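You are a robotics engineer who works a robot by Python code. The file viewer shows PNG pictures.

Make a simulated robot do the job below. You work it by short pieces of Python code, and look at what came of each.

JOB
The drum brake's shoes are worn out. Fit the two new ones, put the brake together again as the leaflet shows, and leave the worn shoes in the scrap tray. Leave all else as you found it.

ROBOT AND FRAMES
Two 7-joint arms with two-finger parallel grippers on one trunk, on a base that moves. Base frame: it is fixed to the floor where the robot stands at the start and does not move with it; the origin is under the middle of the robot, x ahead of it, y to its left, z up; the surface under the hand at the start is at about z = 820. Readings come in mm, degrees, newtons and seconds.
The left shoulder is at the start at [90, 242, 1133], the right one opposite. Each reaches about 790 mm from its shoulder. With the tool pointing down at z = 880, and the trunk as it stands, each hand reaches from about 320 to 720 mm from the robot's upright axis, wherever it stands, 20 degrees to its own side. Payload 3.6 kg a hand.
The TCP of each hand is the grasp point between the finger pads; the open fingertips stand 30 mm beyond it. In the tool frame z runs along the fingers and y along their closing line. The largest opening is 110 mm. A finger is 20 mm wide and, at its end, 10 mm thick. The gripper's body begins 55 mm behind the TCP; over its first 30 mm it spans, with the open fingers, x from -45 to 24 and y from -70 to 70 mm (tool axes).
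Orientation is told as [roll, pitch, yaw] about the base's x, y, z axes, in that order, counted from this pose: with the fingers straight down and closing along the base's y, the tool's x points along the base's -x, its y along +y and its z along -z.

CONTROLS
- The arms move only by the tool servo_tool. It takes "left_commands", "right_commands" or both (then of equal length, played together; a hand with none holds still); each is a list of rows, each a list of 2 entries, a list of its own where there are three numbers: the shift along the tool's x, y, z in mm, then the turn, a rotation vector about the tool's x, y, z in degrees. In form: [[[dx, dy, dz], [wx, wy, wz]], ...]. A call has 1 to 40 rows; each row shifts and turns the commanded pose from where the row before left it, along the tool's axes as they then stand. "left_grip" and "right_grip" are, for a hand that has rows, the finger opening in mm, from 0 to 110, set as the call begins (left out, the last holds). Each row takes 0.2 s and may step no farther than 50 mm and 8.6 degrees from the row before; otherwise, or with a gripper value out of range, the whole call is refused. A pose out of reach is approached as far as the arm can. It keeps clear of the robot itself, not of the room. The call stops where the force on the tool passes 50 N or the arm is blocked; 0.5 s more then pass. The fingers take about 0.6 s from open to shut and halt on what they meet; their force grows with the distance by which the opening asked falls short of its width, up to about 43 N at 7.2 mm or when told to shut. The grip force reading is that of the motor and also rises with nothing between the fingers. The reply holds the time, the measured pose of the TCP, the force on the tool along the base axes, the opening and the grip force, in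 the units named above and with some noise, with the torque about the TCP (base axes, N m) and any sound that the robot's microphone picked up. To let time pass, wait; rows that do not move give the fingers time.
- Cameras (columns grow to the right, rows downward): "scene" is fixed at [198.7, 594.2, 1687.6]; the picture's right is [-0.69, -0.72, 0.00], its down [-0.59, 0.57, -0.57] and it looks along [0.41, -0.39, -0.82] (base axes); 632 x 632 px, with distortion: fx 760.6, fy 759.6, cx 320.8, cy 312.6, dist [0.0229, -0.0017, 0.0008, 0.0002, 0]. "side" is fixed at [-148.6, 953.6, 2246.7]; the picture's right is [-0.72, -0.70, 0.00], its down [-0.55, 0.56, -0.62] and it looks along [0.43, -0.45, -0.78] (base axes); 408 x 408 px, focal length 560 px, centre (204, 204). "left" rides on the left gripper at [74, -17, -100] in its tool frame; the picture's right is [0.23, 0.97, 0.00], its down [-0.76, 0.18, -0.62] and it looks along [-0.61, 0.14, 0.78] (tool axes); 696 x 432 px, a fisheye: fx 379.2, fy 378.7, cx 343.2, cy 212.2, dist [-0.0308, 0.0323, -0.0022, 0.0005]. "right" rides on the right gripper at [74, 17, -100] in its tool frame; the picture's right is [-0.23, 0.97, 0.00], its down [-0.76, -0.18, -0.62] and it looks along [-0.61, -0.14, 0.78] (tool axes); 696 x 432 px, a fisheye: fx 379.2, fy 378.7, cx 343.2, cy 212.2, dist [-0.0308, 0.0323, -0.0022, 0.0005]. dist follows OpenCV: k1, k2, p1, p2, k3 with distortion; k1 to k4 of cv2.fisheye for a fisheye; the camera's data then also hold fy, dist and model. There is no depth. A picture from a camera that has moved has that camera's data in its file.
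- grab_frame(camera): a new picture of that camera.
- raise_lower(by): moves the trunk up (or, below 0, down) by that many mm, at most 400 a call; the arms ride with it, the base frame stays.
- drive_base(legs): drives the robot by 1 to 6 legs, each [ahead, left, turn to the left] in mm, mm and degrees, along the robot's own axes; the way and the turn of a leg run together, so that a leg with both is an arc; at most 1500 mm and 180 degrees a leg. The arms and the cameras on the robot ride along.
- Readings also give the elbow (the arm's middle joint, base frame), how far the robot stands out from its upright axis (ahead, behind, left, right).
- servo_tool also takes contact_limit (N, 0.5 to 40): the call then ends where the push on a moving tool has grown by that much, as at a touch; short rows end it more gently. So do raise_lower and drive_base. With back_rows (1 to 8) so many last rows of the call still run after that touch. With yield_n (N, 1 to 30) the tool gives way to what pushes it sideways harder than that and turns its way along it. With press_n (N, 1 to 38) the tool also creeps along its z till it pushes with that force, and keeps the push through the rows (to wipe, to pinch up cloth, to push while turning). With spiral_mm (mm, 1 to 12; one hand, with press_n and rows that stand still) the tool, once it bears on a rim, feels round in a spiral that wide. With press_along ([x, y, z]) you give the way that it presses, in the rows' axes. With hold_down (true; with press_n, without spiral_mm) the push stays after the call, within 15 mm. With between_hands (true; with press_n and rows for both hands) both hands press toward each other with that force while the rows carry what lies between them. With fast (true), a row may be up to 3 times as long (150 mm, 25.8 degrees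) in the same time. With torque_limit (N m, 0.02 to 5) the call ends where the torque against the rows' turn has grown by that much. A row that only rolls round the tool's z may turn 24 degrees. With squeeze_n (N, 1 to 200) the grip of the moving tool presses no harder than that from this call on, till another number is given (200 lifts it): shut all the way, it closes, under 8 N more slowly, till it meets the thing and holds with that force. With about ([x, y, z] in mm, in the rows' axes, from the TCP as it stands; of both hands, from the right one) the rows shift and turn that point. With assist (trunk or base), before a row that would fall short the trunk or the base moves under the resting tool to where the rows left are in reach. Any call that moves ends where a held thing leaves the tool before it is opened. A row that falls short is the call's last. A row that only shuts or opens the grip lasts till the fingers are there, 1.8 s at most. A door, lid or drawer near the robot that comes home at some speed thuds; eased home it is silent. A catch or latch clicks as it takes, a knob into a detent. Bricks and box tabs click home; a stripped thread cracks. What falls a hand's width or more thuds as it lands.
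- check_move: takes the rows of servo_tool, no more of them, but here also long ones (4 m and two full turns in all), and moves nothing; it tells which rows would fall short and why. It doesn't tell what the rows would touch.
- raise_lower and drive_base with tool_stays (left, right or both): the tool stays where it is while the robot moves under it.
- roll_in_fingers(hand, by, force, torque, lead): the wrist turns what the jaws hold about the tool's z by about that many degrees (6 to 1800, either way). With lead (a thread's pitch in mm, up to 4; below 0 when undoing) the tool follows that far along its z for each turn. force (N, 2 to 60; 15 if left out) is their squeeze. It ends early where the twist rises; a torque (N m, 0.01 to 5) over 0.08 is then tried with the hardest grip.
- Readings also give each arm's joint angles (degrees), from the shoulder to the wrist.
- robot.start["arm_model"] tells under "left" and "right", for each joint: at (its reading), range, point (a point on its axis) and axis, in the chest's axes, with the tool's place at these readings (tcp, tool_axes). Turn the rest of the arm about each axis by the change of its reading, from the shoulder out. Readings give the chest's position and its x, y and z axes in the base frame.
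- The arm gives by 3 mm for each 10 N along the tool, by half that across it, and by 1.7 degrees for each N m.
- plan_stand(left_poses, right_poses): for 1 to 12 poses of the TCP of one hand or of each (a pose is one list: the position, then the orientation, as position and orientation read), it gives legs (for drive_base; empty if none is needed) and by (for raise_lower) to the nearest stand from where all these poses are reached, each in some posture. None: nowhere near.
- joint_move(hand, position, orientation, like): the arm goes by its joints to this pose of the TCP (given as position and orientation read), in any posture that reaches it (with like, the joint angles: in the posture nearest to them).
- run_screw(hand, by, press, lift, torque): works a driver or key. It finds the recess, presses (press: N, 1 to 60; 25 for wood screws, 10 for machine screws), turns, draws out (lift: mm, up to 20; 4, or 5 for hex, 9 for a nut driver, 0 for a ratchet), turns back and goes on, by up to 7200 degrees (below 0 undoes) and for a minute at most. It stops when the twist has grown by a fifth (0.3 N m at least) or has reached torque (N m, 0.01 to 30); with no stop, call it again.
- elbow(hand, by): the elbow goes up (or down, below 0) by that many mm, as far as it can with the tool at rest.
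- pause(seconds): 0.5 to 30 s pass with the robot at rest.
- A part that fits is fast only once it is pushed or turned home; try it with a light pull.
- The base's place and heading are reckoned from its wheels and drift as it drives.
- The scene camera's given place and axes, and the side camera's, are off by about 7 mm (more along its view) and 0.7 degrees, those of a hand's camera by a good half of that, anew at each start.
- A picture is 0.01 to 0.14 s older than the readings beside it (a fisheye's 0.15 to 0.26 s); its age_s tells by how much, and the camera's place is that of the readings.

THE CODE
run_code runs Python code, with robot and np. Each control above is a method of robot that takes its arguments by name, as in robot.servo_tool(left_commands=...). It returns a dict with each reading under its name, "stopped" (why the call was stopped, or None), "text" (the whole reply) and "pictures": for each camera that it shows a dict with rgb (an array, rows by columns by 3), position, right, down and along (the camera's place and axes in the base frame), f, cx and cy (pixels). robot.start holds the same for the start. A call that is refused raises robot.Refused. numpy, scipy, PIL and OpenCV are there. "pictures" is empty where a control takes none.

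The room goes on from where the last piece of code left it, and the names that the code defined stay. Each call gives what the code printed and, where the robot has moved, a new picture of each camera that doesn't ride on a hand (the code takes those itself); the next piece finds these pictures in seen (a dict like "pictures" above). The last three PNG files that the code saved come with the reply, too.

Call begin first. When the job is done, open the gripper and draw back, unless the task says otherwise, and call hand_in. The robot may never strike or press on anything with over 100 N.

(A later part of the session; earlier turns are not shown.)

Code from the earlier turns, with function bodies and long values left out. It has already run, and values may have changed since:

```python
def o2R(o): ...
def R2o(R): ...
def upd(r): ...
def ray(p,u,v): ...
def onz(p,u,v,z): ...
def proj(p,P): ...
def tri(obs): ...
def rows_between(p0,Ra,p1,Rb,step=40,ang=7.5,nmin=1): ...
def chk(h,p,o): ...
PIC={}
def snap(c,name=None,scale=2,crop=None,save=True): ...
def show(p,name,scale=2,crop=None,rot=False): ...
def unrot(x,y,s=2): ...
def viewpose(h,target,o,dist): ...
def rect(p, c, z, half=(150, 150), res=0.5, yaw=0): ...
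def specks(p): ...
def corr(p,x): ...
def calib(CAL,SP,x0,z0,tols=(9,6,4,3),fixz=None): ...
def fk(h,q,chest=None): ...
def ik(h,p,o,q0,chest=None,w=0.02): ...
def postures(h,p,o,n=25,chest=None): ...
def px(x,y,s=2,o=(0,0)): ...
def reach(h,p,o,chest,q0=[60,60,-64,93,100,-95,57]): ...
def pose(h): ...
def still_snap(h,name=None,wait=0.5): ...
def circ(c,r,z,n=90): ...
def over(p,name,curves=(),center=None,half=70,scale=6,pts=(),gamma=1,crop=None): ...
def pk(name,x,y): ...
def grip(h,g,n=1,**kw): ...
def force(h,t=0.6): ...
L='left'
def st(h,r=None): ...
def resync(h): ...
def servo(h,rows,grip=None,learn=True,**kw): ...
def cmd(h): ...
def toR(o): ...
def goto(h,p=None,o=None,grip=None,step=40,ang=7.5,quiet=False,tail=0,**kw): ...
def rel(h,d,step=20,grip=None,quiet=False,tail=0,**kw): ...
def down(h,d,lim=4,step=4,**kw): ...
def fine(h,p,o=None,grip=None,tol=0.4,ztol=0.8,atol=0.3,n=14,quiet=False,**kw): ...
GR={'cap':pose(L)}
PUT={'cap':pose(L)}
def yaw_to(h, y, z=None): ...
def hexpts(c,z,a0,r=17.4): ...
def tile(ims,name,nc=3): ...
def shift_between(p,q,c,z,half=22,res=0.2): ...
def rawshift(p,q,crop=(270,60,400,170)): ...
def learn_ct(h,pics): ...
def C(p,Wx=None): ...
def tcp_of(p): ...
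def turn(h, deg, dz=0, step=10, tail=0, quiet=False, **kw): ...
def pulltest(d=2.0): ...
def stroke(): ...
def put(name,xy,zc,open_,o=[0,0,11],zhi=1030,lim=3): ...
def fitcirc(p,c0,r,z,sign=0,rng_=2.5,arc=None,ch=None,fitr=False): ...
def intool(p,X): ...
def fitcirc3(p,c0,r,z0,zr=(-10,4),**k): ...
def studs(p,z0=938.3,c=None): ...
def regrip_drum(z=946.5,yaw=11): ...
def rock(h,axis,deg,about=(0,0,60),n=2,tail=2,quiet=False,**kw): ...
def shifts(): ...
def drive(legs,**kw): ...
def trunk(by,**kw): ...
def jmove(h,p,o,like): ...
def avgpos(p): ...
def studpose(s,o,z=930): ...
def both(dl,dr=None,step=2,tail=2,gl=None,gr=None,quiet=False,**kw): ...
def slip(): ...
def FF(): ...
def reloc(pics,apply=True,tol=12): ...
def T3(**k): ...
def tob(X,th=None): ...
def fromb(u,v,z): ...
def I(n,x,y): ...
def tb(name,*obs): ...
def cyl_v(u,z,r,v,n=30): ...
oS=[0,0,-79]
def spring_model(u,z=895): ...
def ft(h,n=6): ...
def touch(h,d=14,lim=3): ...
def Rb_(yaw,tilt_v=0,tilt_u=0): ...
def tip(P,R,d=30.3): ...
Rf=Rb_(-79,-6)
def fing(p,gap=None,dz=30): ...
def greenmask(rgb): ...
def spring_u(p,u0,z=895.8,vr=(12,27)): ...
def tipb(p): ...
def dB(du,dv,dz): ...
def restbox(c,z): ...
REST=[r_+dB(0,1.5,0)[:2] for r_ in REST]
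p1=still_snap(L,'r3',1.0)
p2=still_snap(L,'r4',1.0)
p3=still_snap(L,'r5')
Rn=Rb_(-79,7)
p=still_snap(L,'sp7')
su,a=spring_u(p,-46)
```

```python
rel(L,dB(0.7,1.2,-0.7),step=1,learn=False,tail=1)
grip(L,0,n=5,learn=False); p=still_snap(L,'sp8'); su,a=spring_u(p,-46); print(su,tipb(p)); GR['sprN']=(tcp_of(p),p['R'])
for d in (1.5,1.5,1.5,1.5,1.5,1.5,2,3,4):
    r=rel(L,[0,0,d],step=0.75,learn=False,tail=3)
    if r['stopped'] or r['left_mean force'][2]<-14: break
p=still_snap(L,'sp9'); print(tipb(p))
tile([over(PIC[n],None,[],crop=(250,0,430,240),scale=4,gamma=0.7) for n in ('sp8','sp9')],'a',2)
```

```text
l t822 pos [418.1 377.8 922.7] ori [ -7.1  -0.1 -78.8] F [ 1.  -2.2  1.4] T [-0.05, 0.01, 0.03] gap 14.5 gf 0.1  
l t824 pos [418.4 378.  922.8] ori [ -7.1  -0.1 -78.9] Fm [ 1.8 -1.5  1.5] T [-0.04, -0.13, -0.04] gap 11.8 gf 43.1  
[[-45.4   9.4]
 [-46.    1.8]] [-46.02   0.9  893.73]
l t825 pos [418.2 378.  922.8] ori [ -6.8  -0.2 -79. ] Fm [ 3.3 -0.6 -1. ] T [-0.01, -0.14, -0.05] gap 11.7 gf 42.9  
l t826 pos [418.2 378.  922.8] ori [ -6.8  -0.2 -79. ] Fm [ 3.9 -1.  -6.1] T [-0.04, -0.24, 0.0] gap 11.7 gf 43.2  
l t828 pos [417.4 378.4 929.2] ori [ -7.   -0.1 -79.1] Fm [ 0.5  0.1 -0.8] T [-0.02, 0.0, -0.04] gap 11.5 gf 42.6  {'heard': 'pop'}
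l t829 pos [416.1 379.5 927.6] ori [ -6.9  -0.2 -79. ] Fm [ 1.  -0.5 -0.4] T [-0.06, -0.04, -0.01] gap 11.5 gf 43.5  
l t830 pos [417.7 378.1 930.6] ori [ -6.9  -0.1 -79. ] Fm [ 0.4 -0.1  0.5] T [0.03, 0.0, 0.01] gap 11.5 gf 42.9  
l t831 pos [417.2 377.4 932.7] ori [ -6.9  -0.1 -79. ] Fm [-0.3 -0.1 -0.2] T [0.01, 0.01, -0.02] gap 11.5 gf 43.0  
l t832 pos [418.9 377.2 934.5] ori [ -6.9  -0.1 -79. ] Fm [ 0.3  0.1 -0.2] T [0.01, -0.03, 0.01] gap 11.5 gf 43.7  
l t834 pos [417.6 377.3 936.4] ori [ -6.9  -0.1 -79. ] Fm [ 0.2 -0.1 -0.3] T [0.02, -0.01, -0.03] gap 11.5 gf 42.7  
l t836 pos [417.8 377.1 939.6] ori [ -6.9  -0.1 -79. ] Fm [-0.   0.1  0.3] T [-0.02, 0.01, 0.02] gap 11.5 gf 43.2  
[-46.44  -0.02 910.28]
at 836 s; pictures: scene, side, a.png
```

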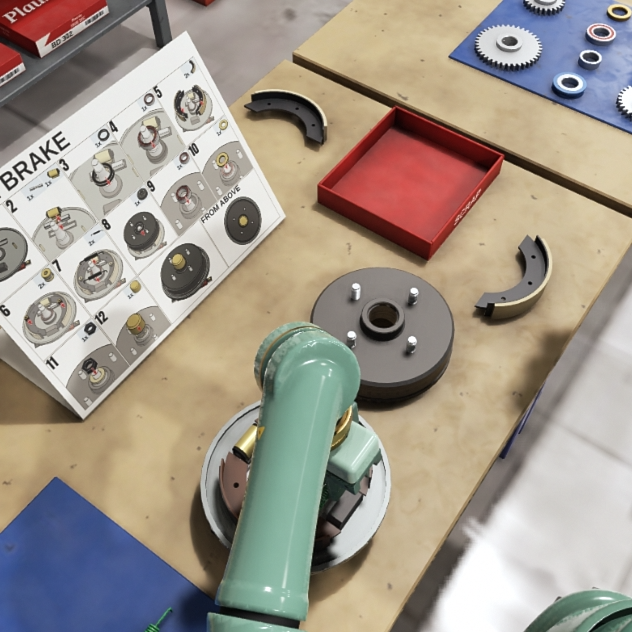

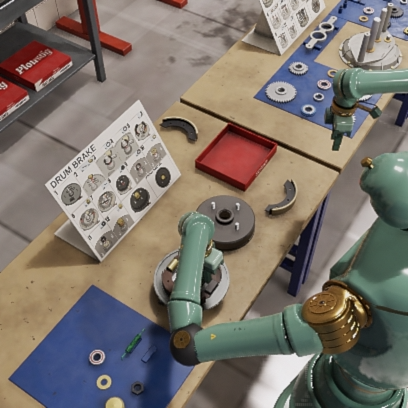

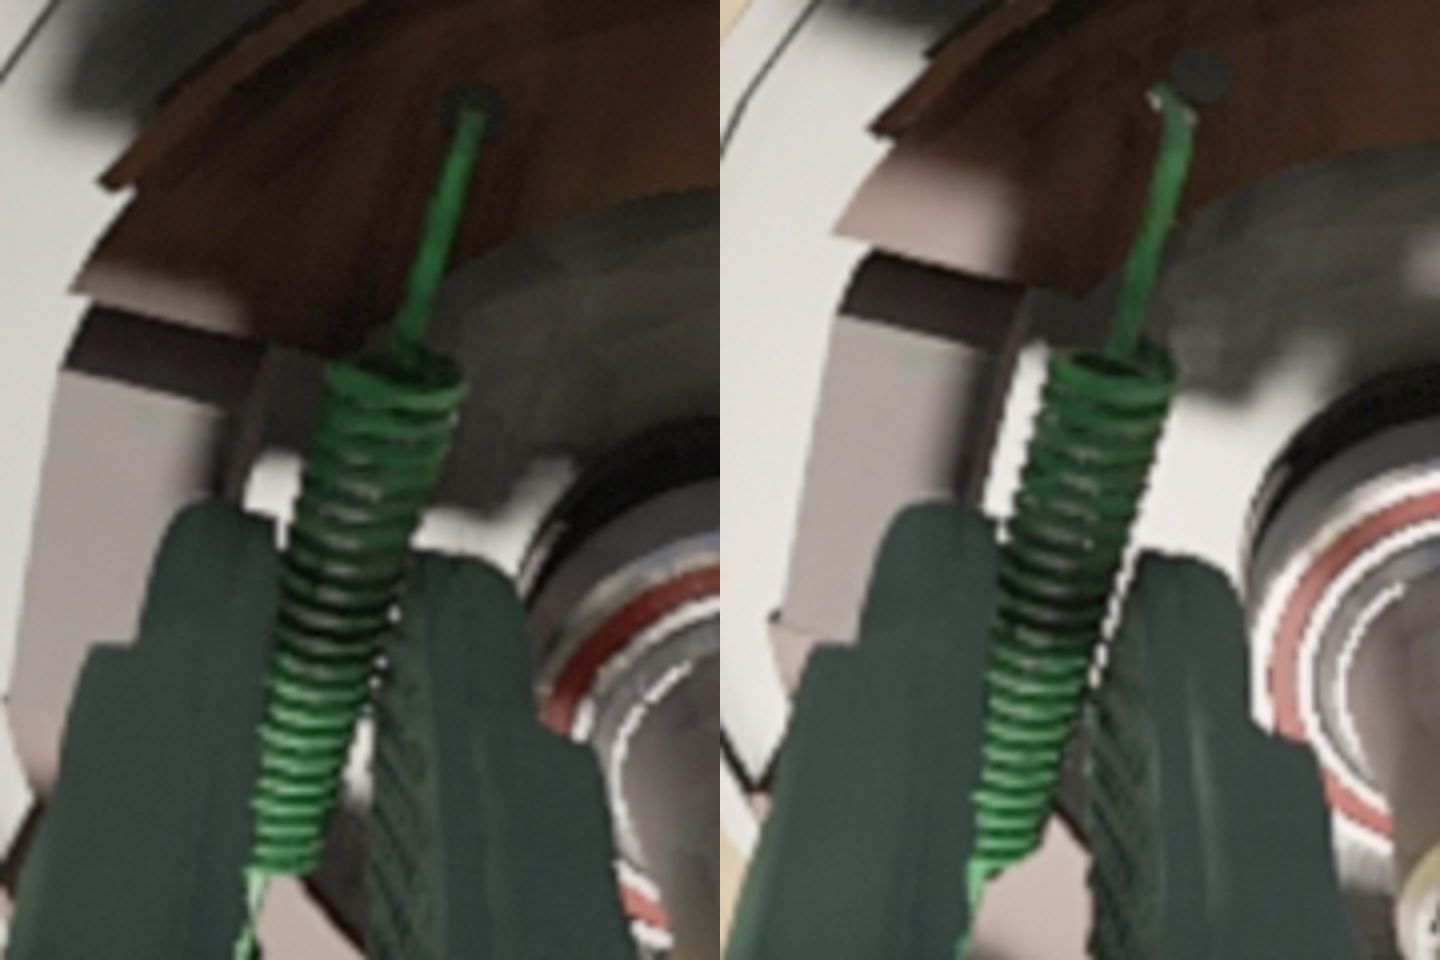

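```python
rel(L,[0,0,30],step=5,quiet=True); p0_=cmd(L)[0]; goto(L,[p0_[0],p0_[1],1025],step=12,quiet=True)
goto(L,tip([*REST[0],995],Rf),Rf,step=20,ang=2,quiet=True); goto(L,tip([*REST[0],900],Rf),step=15,quiet=True)
goto(L,tip([*REST[0],850],Rf),step=8); pb=still_snap(L,'r6')
r=down(L,20,2.5,1); force(L); p=still_snap(L,'r7'); print(tcp_of(p)+30.3*p['R'][:,2])
tile([over(p_,None,[restbox(REST[0],834),restbox(REST[1],834)],crop=(250,0,510,240),scale=3,gamma=0.6) for p_ in (pb,p)],'a',2)
```

```text
l t845 pos [391.2 612.9 880.2] ori [  5.9   0.2 -79.2] F [ 1.1 -0.6 -0.2] T [0.01, -0.03, 0.02] gap 11.5 gf 43.2  
l t849 pos [392.9 613.2 871. ] ori [  6.    0.2 -79.2] F [ 0.7 -0.2 -0.2] T [-0.02, -0.02, 0.0] gap 11.5 gf 42.9 STOP: stopped in row 12 (left hand): the force on the tool changed by as much as was asked; the  
l t850 pos [393.  613.2 870.9] ori [  6.    0.2 -79.2] Fm [ 0.1 -0.2 -0.1] T [-0.03, 0.02, 0.02] gap 11.5 gf 42.8  
[395.78 613.44 841.1 ]
at 850 s; pictures: scene, side, a.png
```

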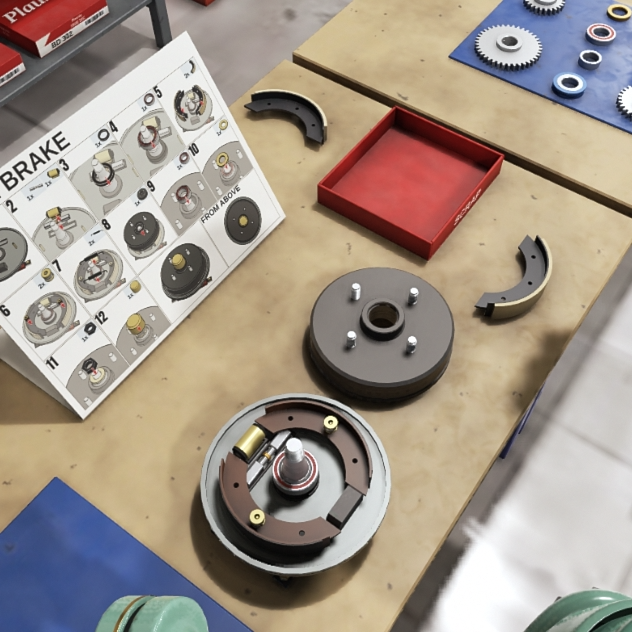

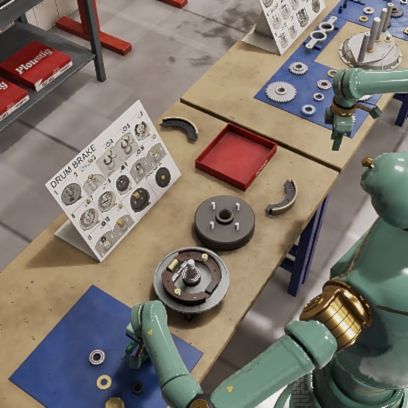

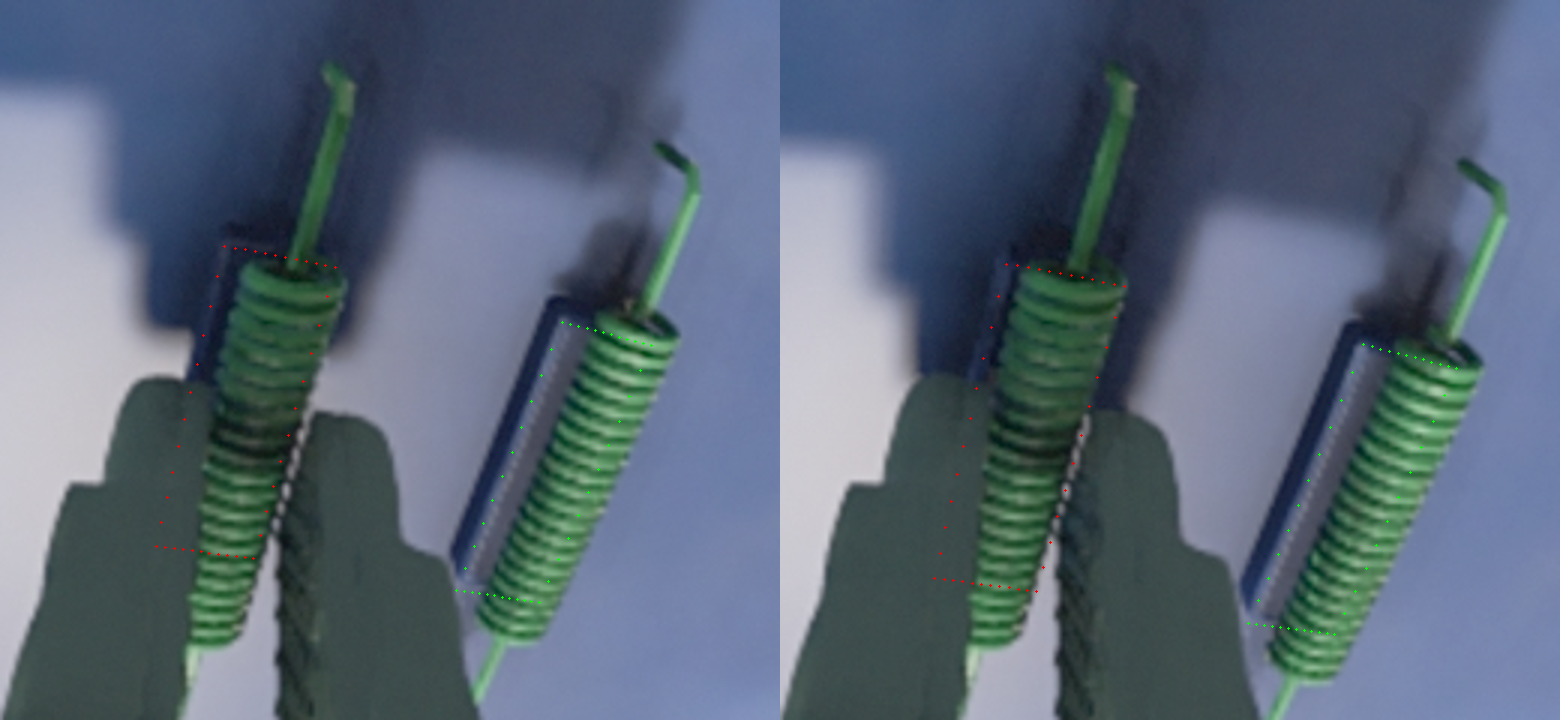

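```python
PUT['sprN']=(tcp_of(p),p['R'])
grip(L,17,n=4); p1=still_snap(L,'r8',1.0); rel(L,[0,0,30],step=5,quiet=True); p2=still_snap(L,'r9',1.0)
p0_=cmd(L)[0]; goto(L,[p0_[0],p0_[1],1020],oS,quiet=True)
goto(L,fromb(0,64.5,1020),oS,grip=25,quiet=True); goto(L,fromb(0,64.5,945),oS,step=12); p=still_snap(L,'h0')
def brass(p,c0,z=901,r=8):
    c,s=fitcirc(p,c0,r,z,sign=-1,ch=[0.5,0.7,-0.4],rng_=3); return c,s
c,s=brass(p,fromb(0,68.4,0)[:2]); print(tob([*c,901]),s,tipb(p))
tile([over(p2,None,[],crop=(250,0,510,240),scale=3,gamma=0.6),over(p,None,[circ(c,8,901,40),fing(p)],crop=(240,30,440,210),scale=4,gamma=0.7)],'a',2)
```

```text
l t851 pos [393.2 612.4 870.5] ori [  5.9   0.2 -79.2] Fm [-0.1 -0.1  0. ] T [-0.05, 0.06, -0.02] gap 17.5 gf 0.0  
l t859 pos [447.1 448.3 945.1] ori [  0.   0. -79.] F [ 0.3 -0.1 -0.2] T [0.01, 0.01, -0.01] gap 24.6 gf 0.0  
[ -0.39  69.26 901.  ] 7.174651193171849 [ -0.62  64.91 915.81]
at 859 s; pictures: scene, side, a.png
```

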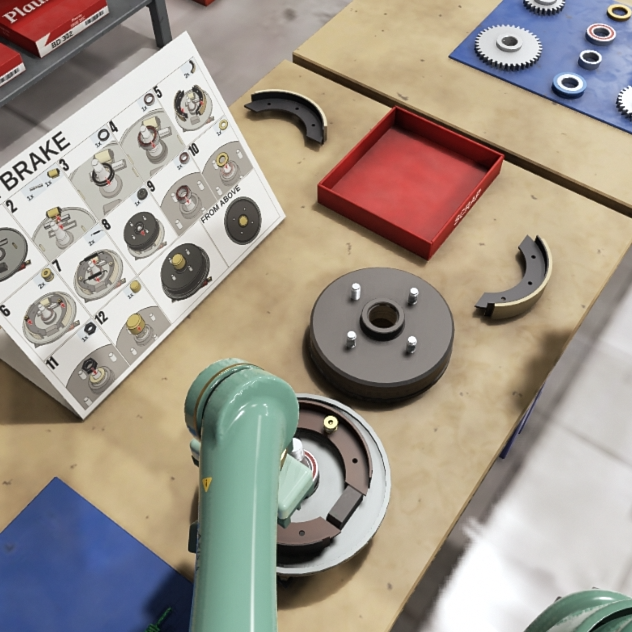

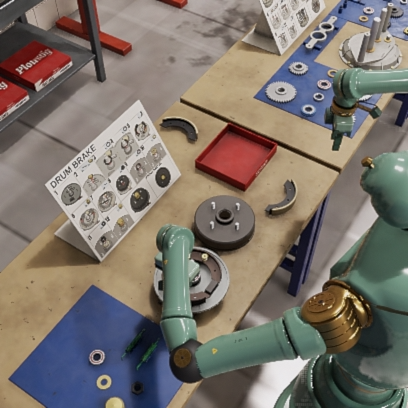

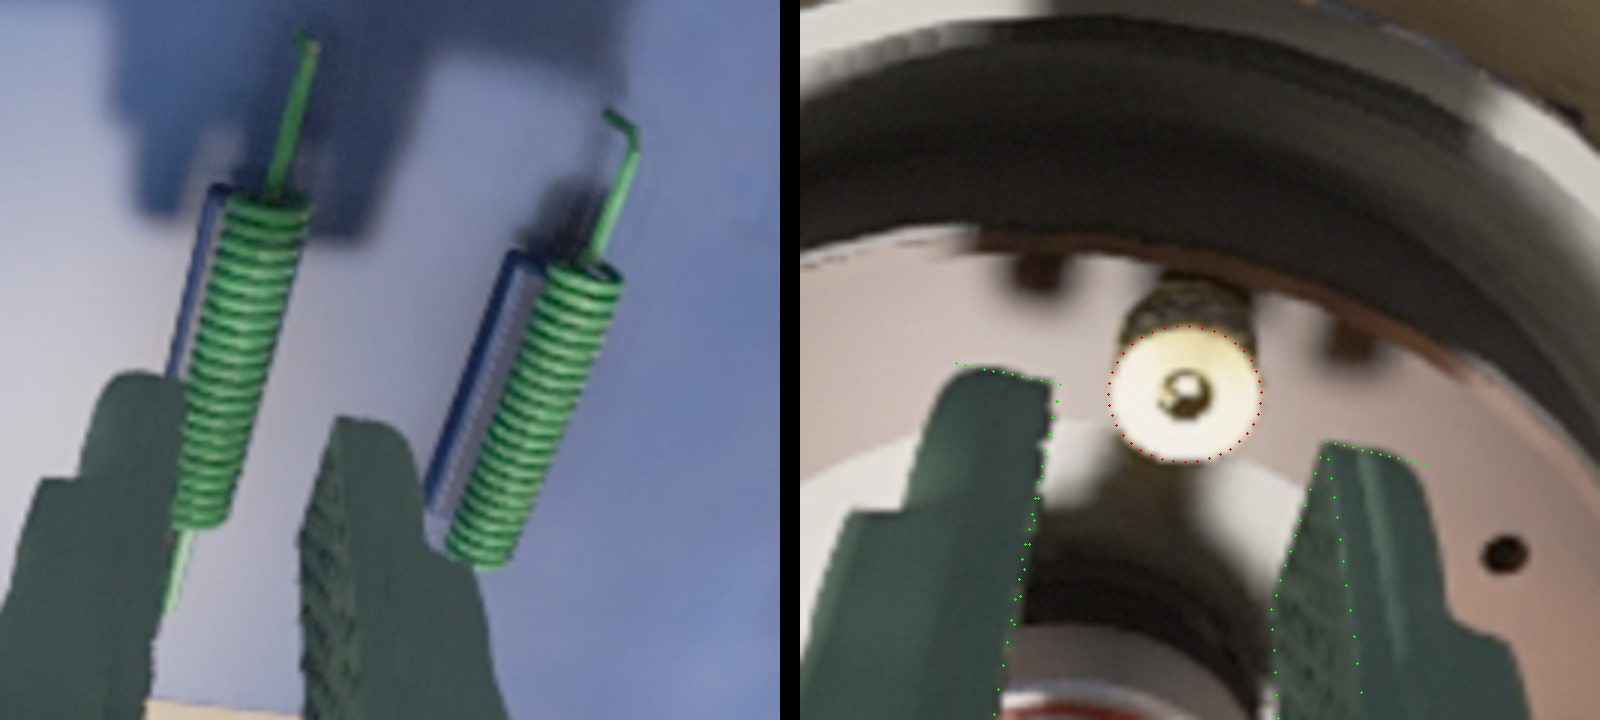

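```python
r=goto(L,fromb(0,64.5,922),step=3,contact_limit=3); p=still_snap(L,'h1'); c,s=brass(p,fromb(0,68.4,0)[:2]); print(tob([*c,901]),s,tipb(p))
if not r['stopped']:
    grip(L,0,n=5,learn=False); p=still_snap(L,'h2'); GR['hdL']=(tcp_of(p),p['R'])
    for d in (1.5,1.5,1.5,1.5,1.5,2,3,4):
        r=rel(L,[0,0,d],step=0.75,learn=False,tail=3)
        if r['stopped'] or r['left_mean force'][2]<-13: break
p=still_snap(L,'h3'); print(tipb(p))
tile([over(PIC[n],None,[],crop=(250,40,430,220),scale=4,gamma=0.7) for n in ('h1','h3')],'a',2)
```

```text
l t861 pos [447.5 448.1 921.5] ori [  0.1   0.  -79. ] F [ 0.4 -0.3 -0.1] T [0.0, 0.02, -0.02] gap 24.6 gf 0.0  
[  2.54  68.55 901.  ] 2.59471545054449 [ -0.04  63.98 892.51]
l t863 pos [447.7 448.  921.3] ori [ -0.    0.1 -79. ] Fm [-0.6  0.2  0.9] T [0.03, 0.06, 0.06] gap 14.5 gf 42.6  
l t865 pos [447.6 448.  921.3] ori [  0.1   0.  -79. ] Fm [ 3.  -0.2 -4.2] T [-0.02, -0.07, 0.0] gap 14.5 gf 43.4  
l t866 pos [447.6 448.1 921.3] ori [  0.1   0.  -79. ] Fm [ 3.3 -0.6 -6.3] T [-0.06, -0.11, -0.01] gap 14.5 gf 43.7  
l t867 pos [447.7 448.1 921.3] ori [  0.   -0.1 -79. ] Fm [ 0.5 -2.1 -9.8] T [-0.07, -0.02, 0.02] gap 14.5 gf 42.4  
l t868 pos [448.2 447.9 927.4] ori [  0.1   0.  -79. ] Fm [ 0.3 -0.6 -0.1] T [0.03, 0.01, 0.01] gap 14.5 gf 43.3  {'heard': 'pop'}
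l t869 pos [448.6 447.7 927.6] ori [  0.   0. -79.] Fm [ 0.2 -0.2 -0. ] T [-0.03, 0.02, -0.02] gap 14.5 gf 42.6  
l t870 pos [447.8 448.5 930.5] ori [  0.1   0.  -79. ] Fm [-0.2  0.1 -0. ] T [0.01, 0.02, -0.02] gap 14.5 gf 43.8  
l t872 pos [446.3 446.7 933.2] ori [  0.1   0.  -79. ] Fm [0.  0.2 0.2] T [0.0, -0.02, -0.01] gap 14.5 gf 42.9  
l t874 pos [445.4 449.3 937.3] ori [  0.1   0.  -79. ] Fm [ 0.1 -0.1 -0.2] T [0.01, 0.0, 0.0] gap 14.5 gf 43.0  
[ -1.77  66.26 907.71]
at 874 s; pictures: scene, side, a.png
```

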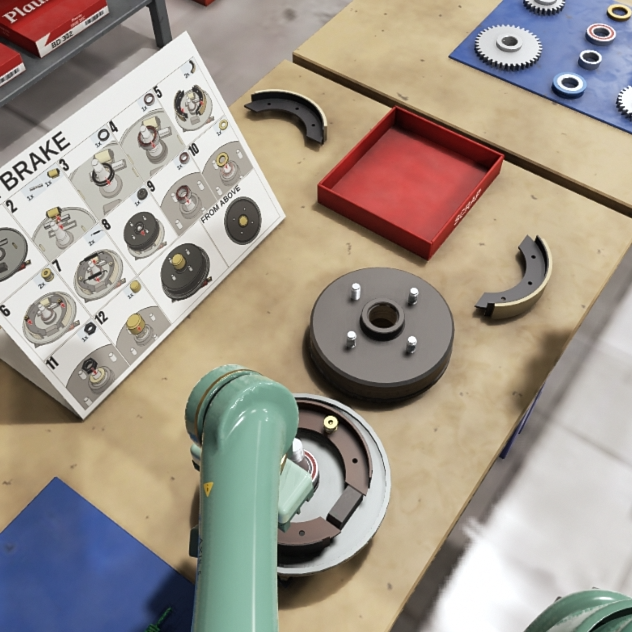

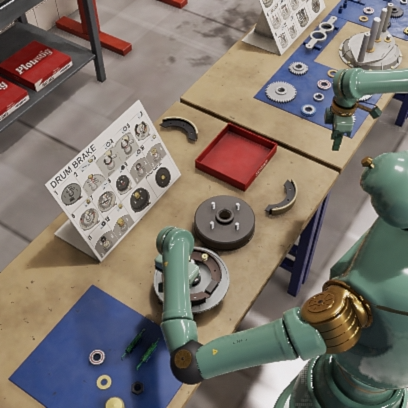

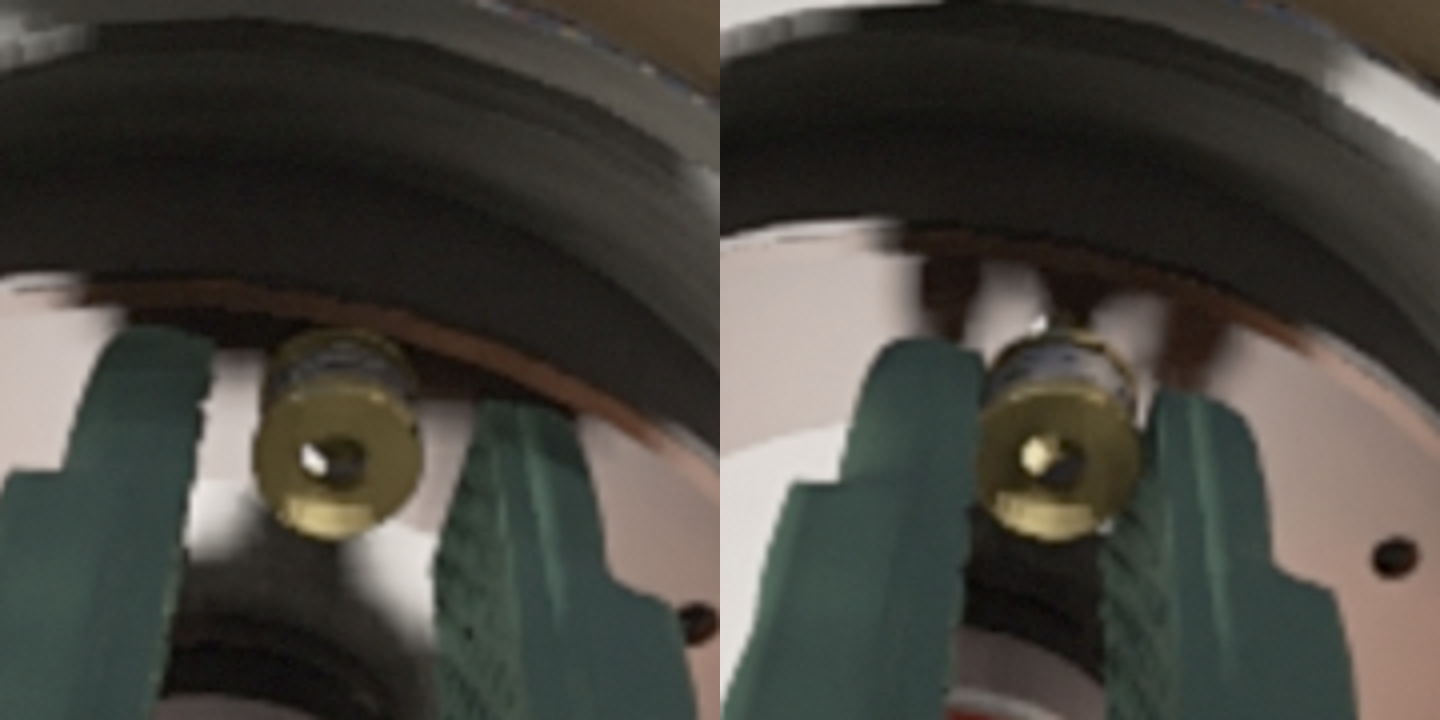

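```python
rel(L,[0,0,12],step=3,quiet=True)
ok=put('hdL',(505,640),859,26,o=oS,zhi=1020)
if ok:
    goto(L,fromb(0,-64.5,1020),oS,grip=25,quiet=True); goto(L,fromb(0,-64.5,945),oS,step=12); p=still_snap(L,'h4')
    c,s=brass(p,fromb(0,-68.4,0)[:2]); print(tob([*c,901]),s,tipb(p))
    tile([over(PIC['hdL_mat'],None,[],crop=(240,30,440,210),scale=4,gamma=0.7),over(p,None,[circ(c,8,901,40),fing(p)],crop=(240,30,440,210),scale=4,gamma=0.7)],'a',2)
```

```text
l t883 pos [505.6 641.5 857.7] ori [  0.1   0.1 -79. ] F [-0.4 -0.2  1.1] T [-0.01, -0.01, 0.0] gap 14.5 gf 43.0 STOP: stopped in row 10 (left hand): the force on the tool changed by as much as was asked; the  
l t883 pos [504.8 641.  858.1] ori [  0.1   0.1 -79. ] Fm [0.2 0.4 1.3] T [0.01, 0.0, 0.01] gap 14.5 gf 43.3  
l t885 pos [505.4 640.  857.2] ori [  0.1   0.  -79. ] Fm [0.  0.3 0.2] T [0.0, 0.01, -0.01] gap 25.6 gf 0.1  
l t891 pos [471.4 320.7 945.2] ori [ -0.1   0.  -79.1] F [0.  1.3 0.3] T [0.0, 0.01, 0.02] gap 25.6 gf 0.0  
[ -0.82 -66.97 901.  ] 7.768213915627712 [ -1.47 -65.77 915.34]
at 892 s; pictures: scene, side, a.png
```

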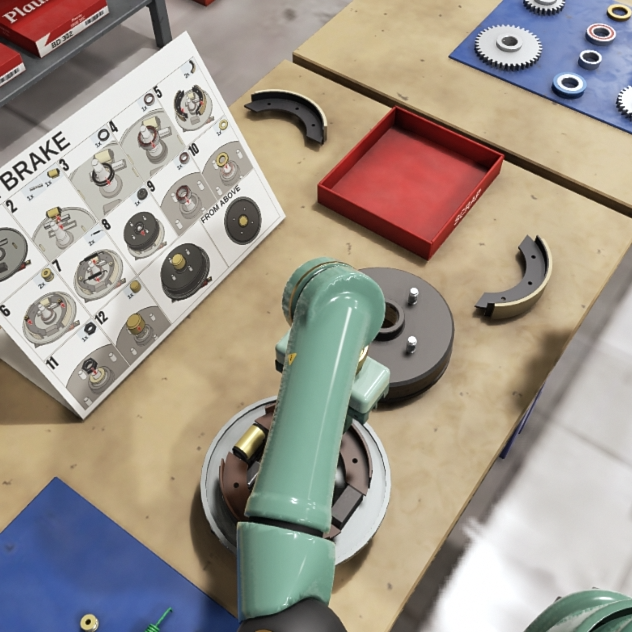

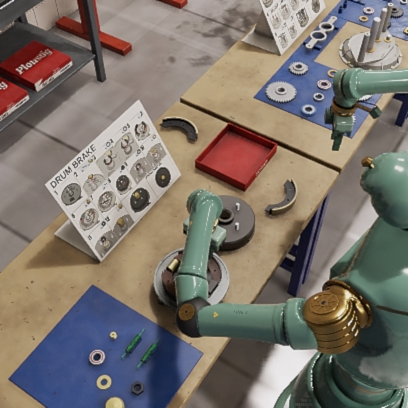

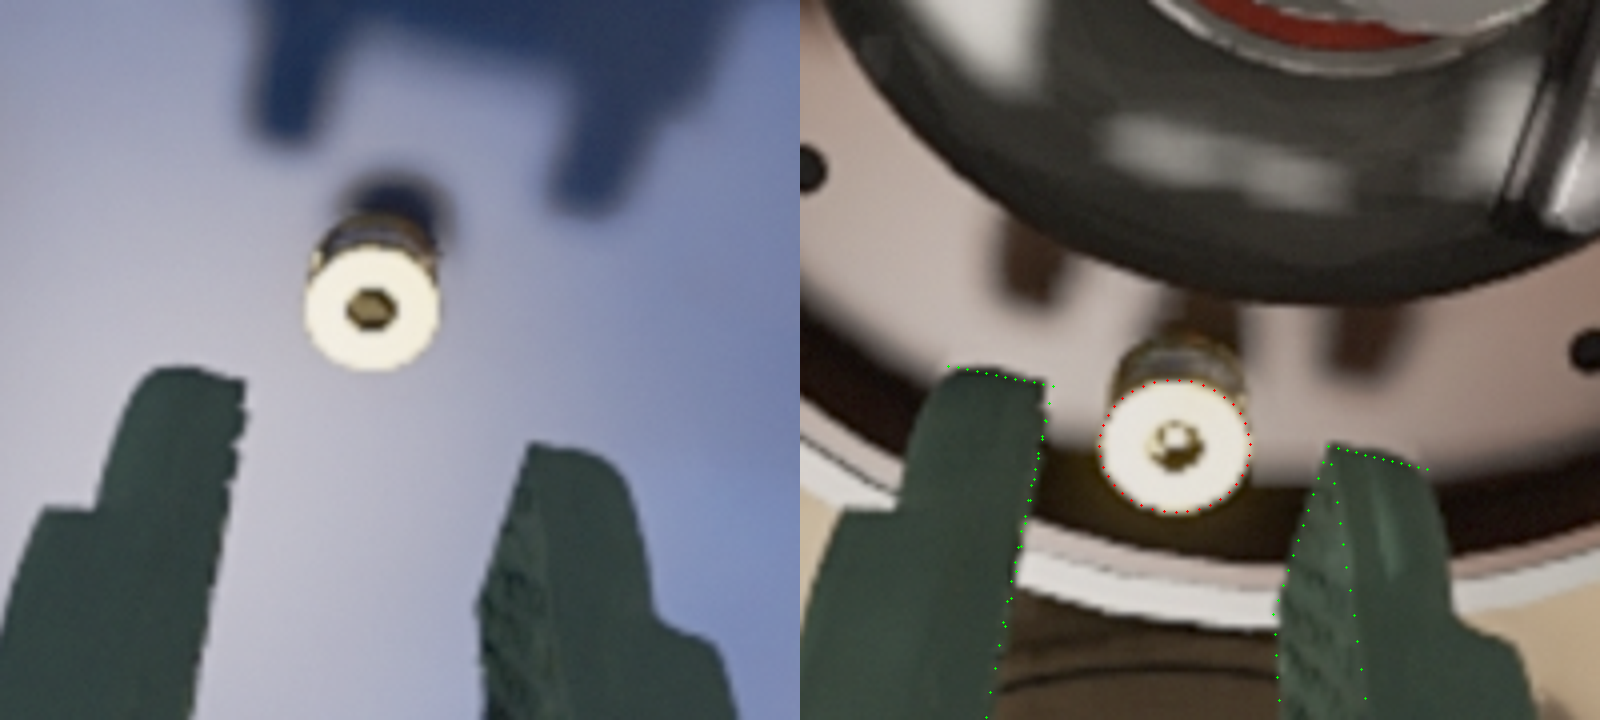

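```python
r=goto(L,fromb(0.3,-64,922),step=3,contact_limit=3); p=still_snap(L,'h5'); print(tipb(p))
if not r['stopped']:
    grip(L,0,n=5,learn=False); p=still_snap(L,'h6'); GR['hdR']=(tcp_of(p),p['R']); ok=True
    for d in (1.5,1.5,1.5,1.5,1.5,2,3,4):
        r=rel(L,[0,0,d],step=0.75,learn=False,tail=3)
        if r['stopped'] or r['left_mean force'][2]<-15: ok=False; break
    p=still_snap(L,'h7'); print(tipb(p))
    if ok:
        rel(L,[0,0,12],step=3,quiet=True); put('hdR',(515,590),858,26,o=oS,zhi=1020)
    tile([over(PIC[n],None,[],crop=(250,40,430,220),scale=3,gamma=0.7) for n in ('h5','h7','hdR_mat') if n in PIC],'a',3)
```

```text
l t894 pos [475.1 320.9 920.3] ori [ -0.1   0.  -79.1] F [0.2 0.7 0.2] T [0.02, 0.02, -0.01] gap 25.6 gf 0.1  
[  1.68 -65.33 890.59]
l t896 pos [471.5 320.9 919.6] ori [ -0.3  -0.1 -79.3] Fm [-3.7 -1.3  0.2] T [-0.04, 0.05, -0.07] gap 14.7 gf 43.3  
l t897 pos [471.5 320.8 919.6] ori [ -0.3  -0.1 -79.3] Fm [-2.9 -1.4 -5. ] T [-0.03, -0.02, 0.0] gap 14.7 gf 42.9  
l t898 pos [471.4 320.8 919.6] ori [ -0.2  -0.1 -79.2] Fm [ 0.2 -2.6 -6.3] T [-0.09, -0.04, -0.04] gap 14.7 gf 43.3  
l t899 pos [472.9 322.5 925. ] ori [ -0.2  -0.1 -79.2] Fm [-2.2 -2.1  0. ] T [-0.07, 0.07, 0.02] gap 14.7 gf 43.0  {'heard': 'pop'}
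l t900 pos [471.9 322.  926.7] ori [ -0.1   0.  -79.1] Fm [-0.4 -1.7 -0.2] T [-0.05, 0.03, 0.01] gap 14.7 gf 42.8  
l t902 pos [473.3 322.  927. ] ori [ -0.2   0.  -79.1] Fm [-0.9 -0.9 -0.8] T [-0.02, 0.04, 0.04] gap 14.7 gf 43.2  
l t903 pos [472.1 322.4 928.4] ori [ -0.1   0.  -79.1] Fm [ 0.  -0.1 -0.4] T [0.0, -0.03, 0.0] gap 14.7 gf 42.8  
l t904 pos [472.8 322.8 932. ] ori [ -0.1   0.  -79.1] Fm [-0.2  0.1 -0.1] T [-0.01, 0.02, -0.03] gap 14.7 gf 42.8  
l t906 pos [473.9 324.1 936.4] ori [ -0.1   0.  -79.1] Fm [ 0.3 -0.  -0.3] T [0.02, 0.03, 0.02] gap 14.7 gf 43.1  
[  1.24 -62.95 906.34]
l t915 pos [515.3 590.2 856.5] ori [ -0.1   0.  -79.1] F [0.  0.2 1.8] T [-0.03, -0.02, -0.02] gap 14.7 gf 43.0 STOP: stopped in row 9 (left hand): the force on the tool changed by as much as was asked; the c 
l t916 pos [515.3 590.3 856.5] ori [ -0.1   0.  -79.1] Fm [-0.5  0.3  1.7] T [-0.01, -0.03, 0.02] gap 14.7 gf 43.4  
l t917 pos [515.1 590.3 856.6] ori [ -0.2   0.  -79.1] Fm [0.2 0.3 0.2] T [-0.02, -0.01, 0.02] gap 25.7 gf 0.1
at 920 s; pictures: scene, side, a.png
```

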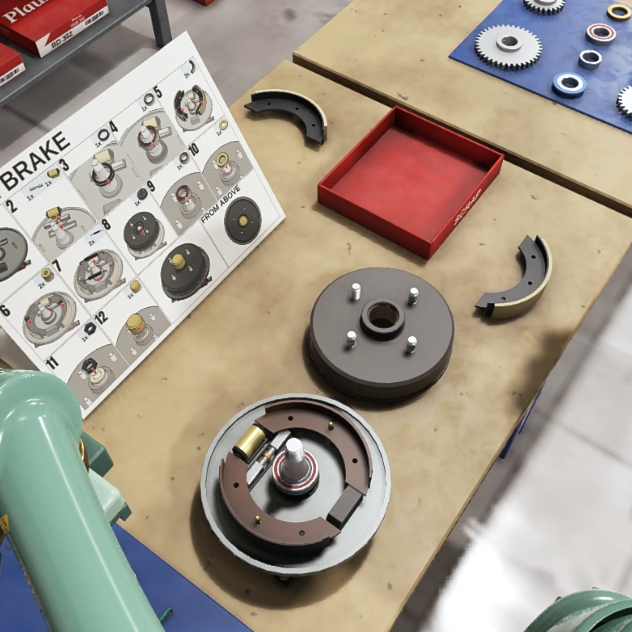

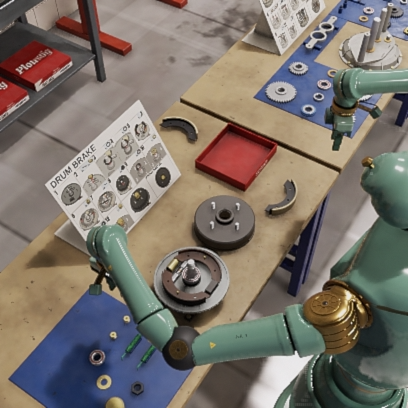

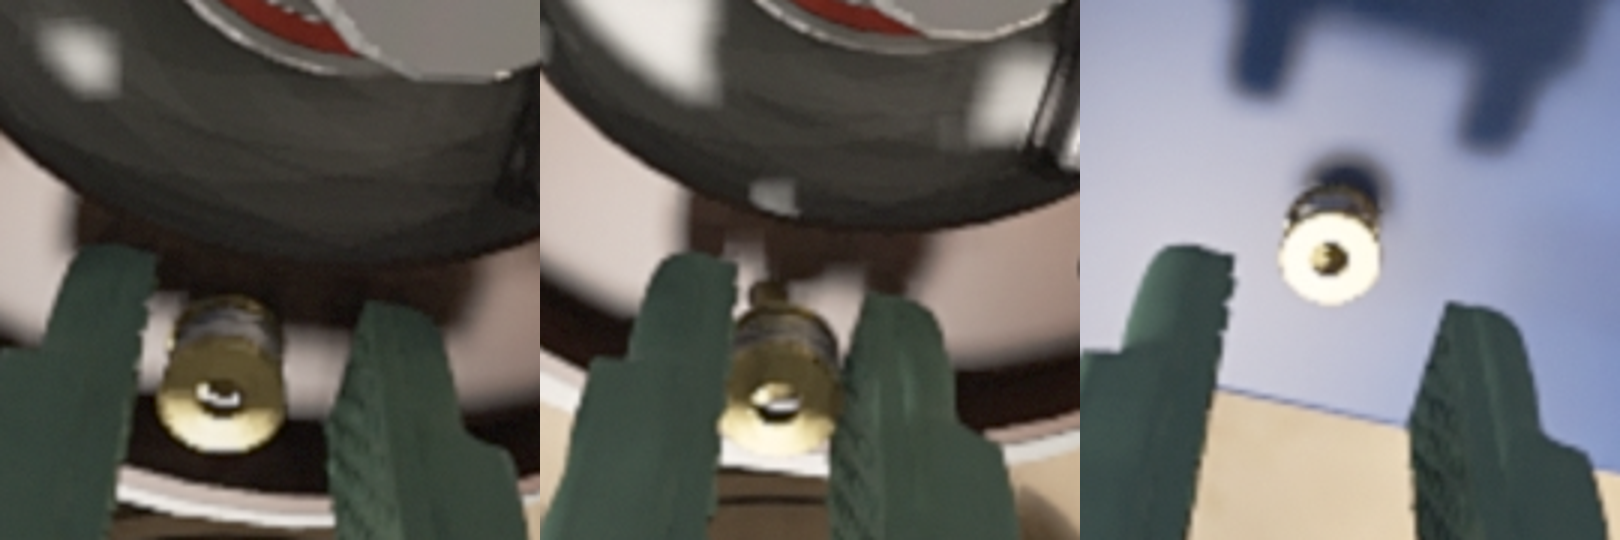

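```python
KV=[((0,40,1005),[0,12,-79]),((0,-70,1005),[0,12,-79]),((15,68,990),[0,15,11]),((15,-68,990),[0,15,11]),((-40,68,985),[0,-25,11]),((0,130,975),[0,-30,-79])]
for i,(b,o) in enumerate(KV):
    p0_=cmd(L)[0]; goto(L,[p0_[0],p0_[1],1015],grip=110,quiet=True); P=fromb(*b); goto(L,[P[0],P[1],1015],o,quiet=True); goto(L,P,quiet=True); still_snap(L,f'k{i}')
goto(L,fromb(0,130,1020),oS,quiet=True)
show(PIC['k2'],'a',4,crop=(180,0,500,250)); show(PIC['k4'],'b',4,crop=(180,0,500,250)); show(PIC['k5'],'c',4,crop=(180,0,500,250))
```

```text
at 944 s; pictures: scene, side, a.png, b.png, c.png
```

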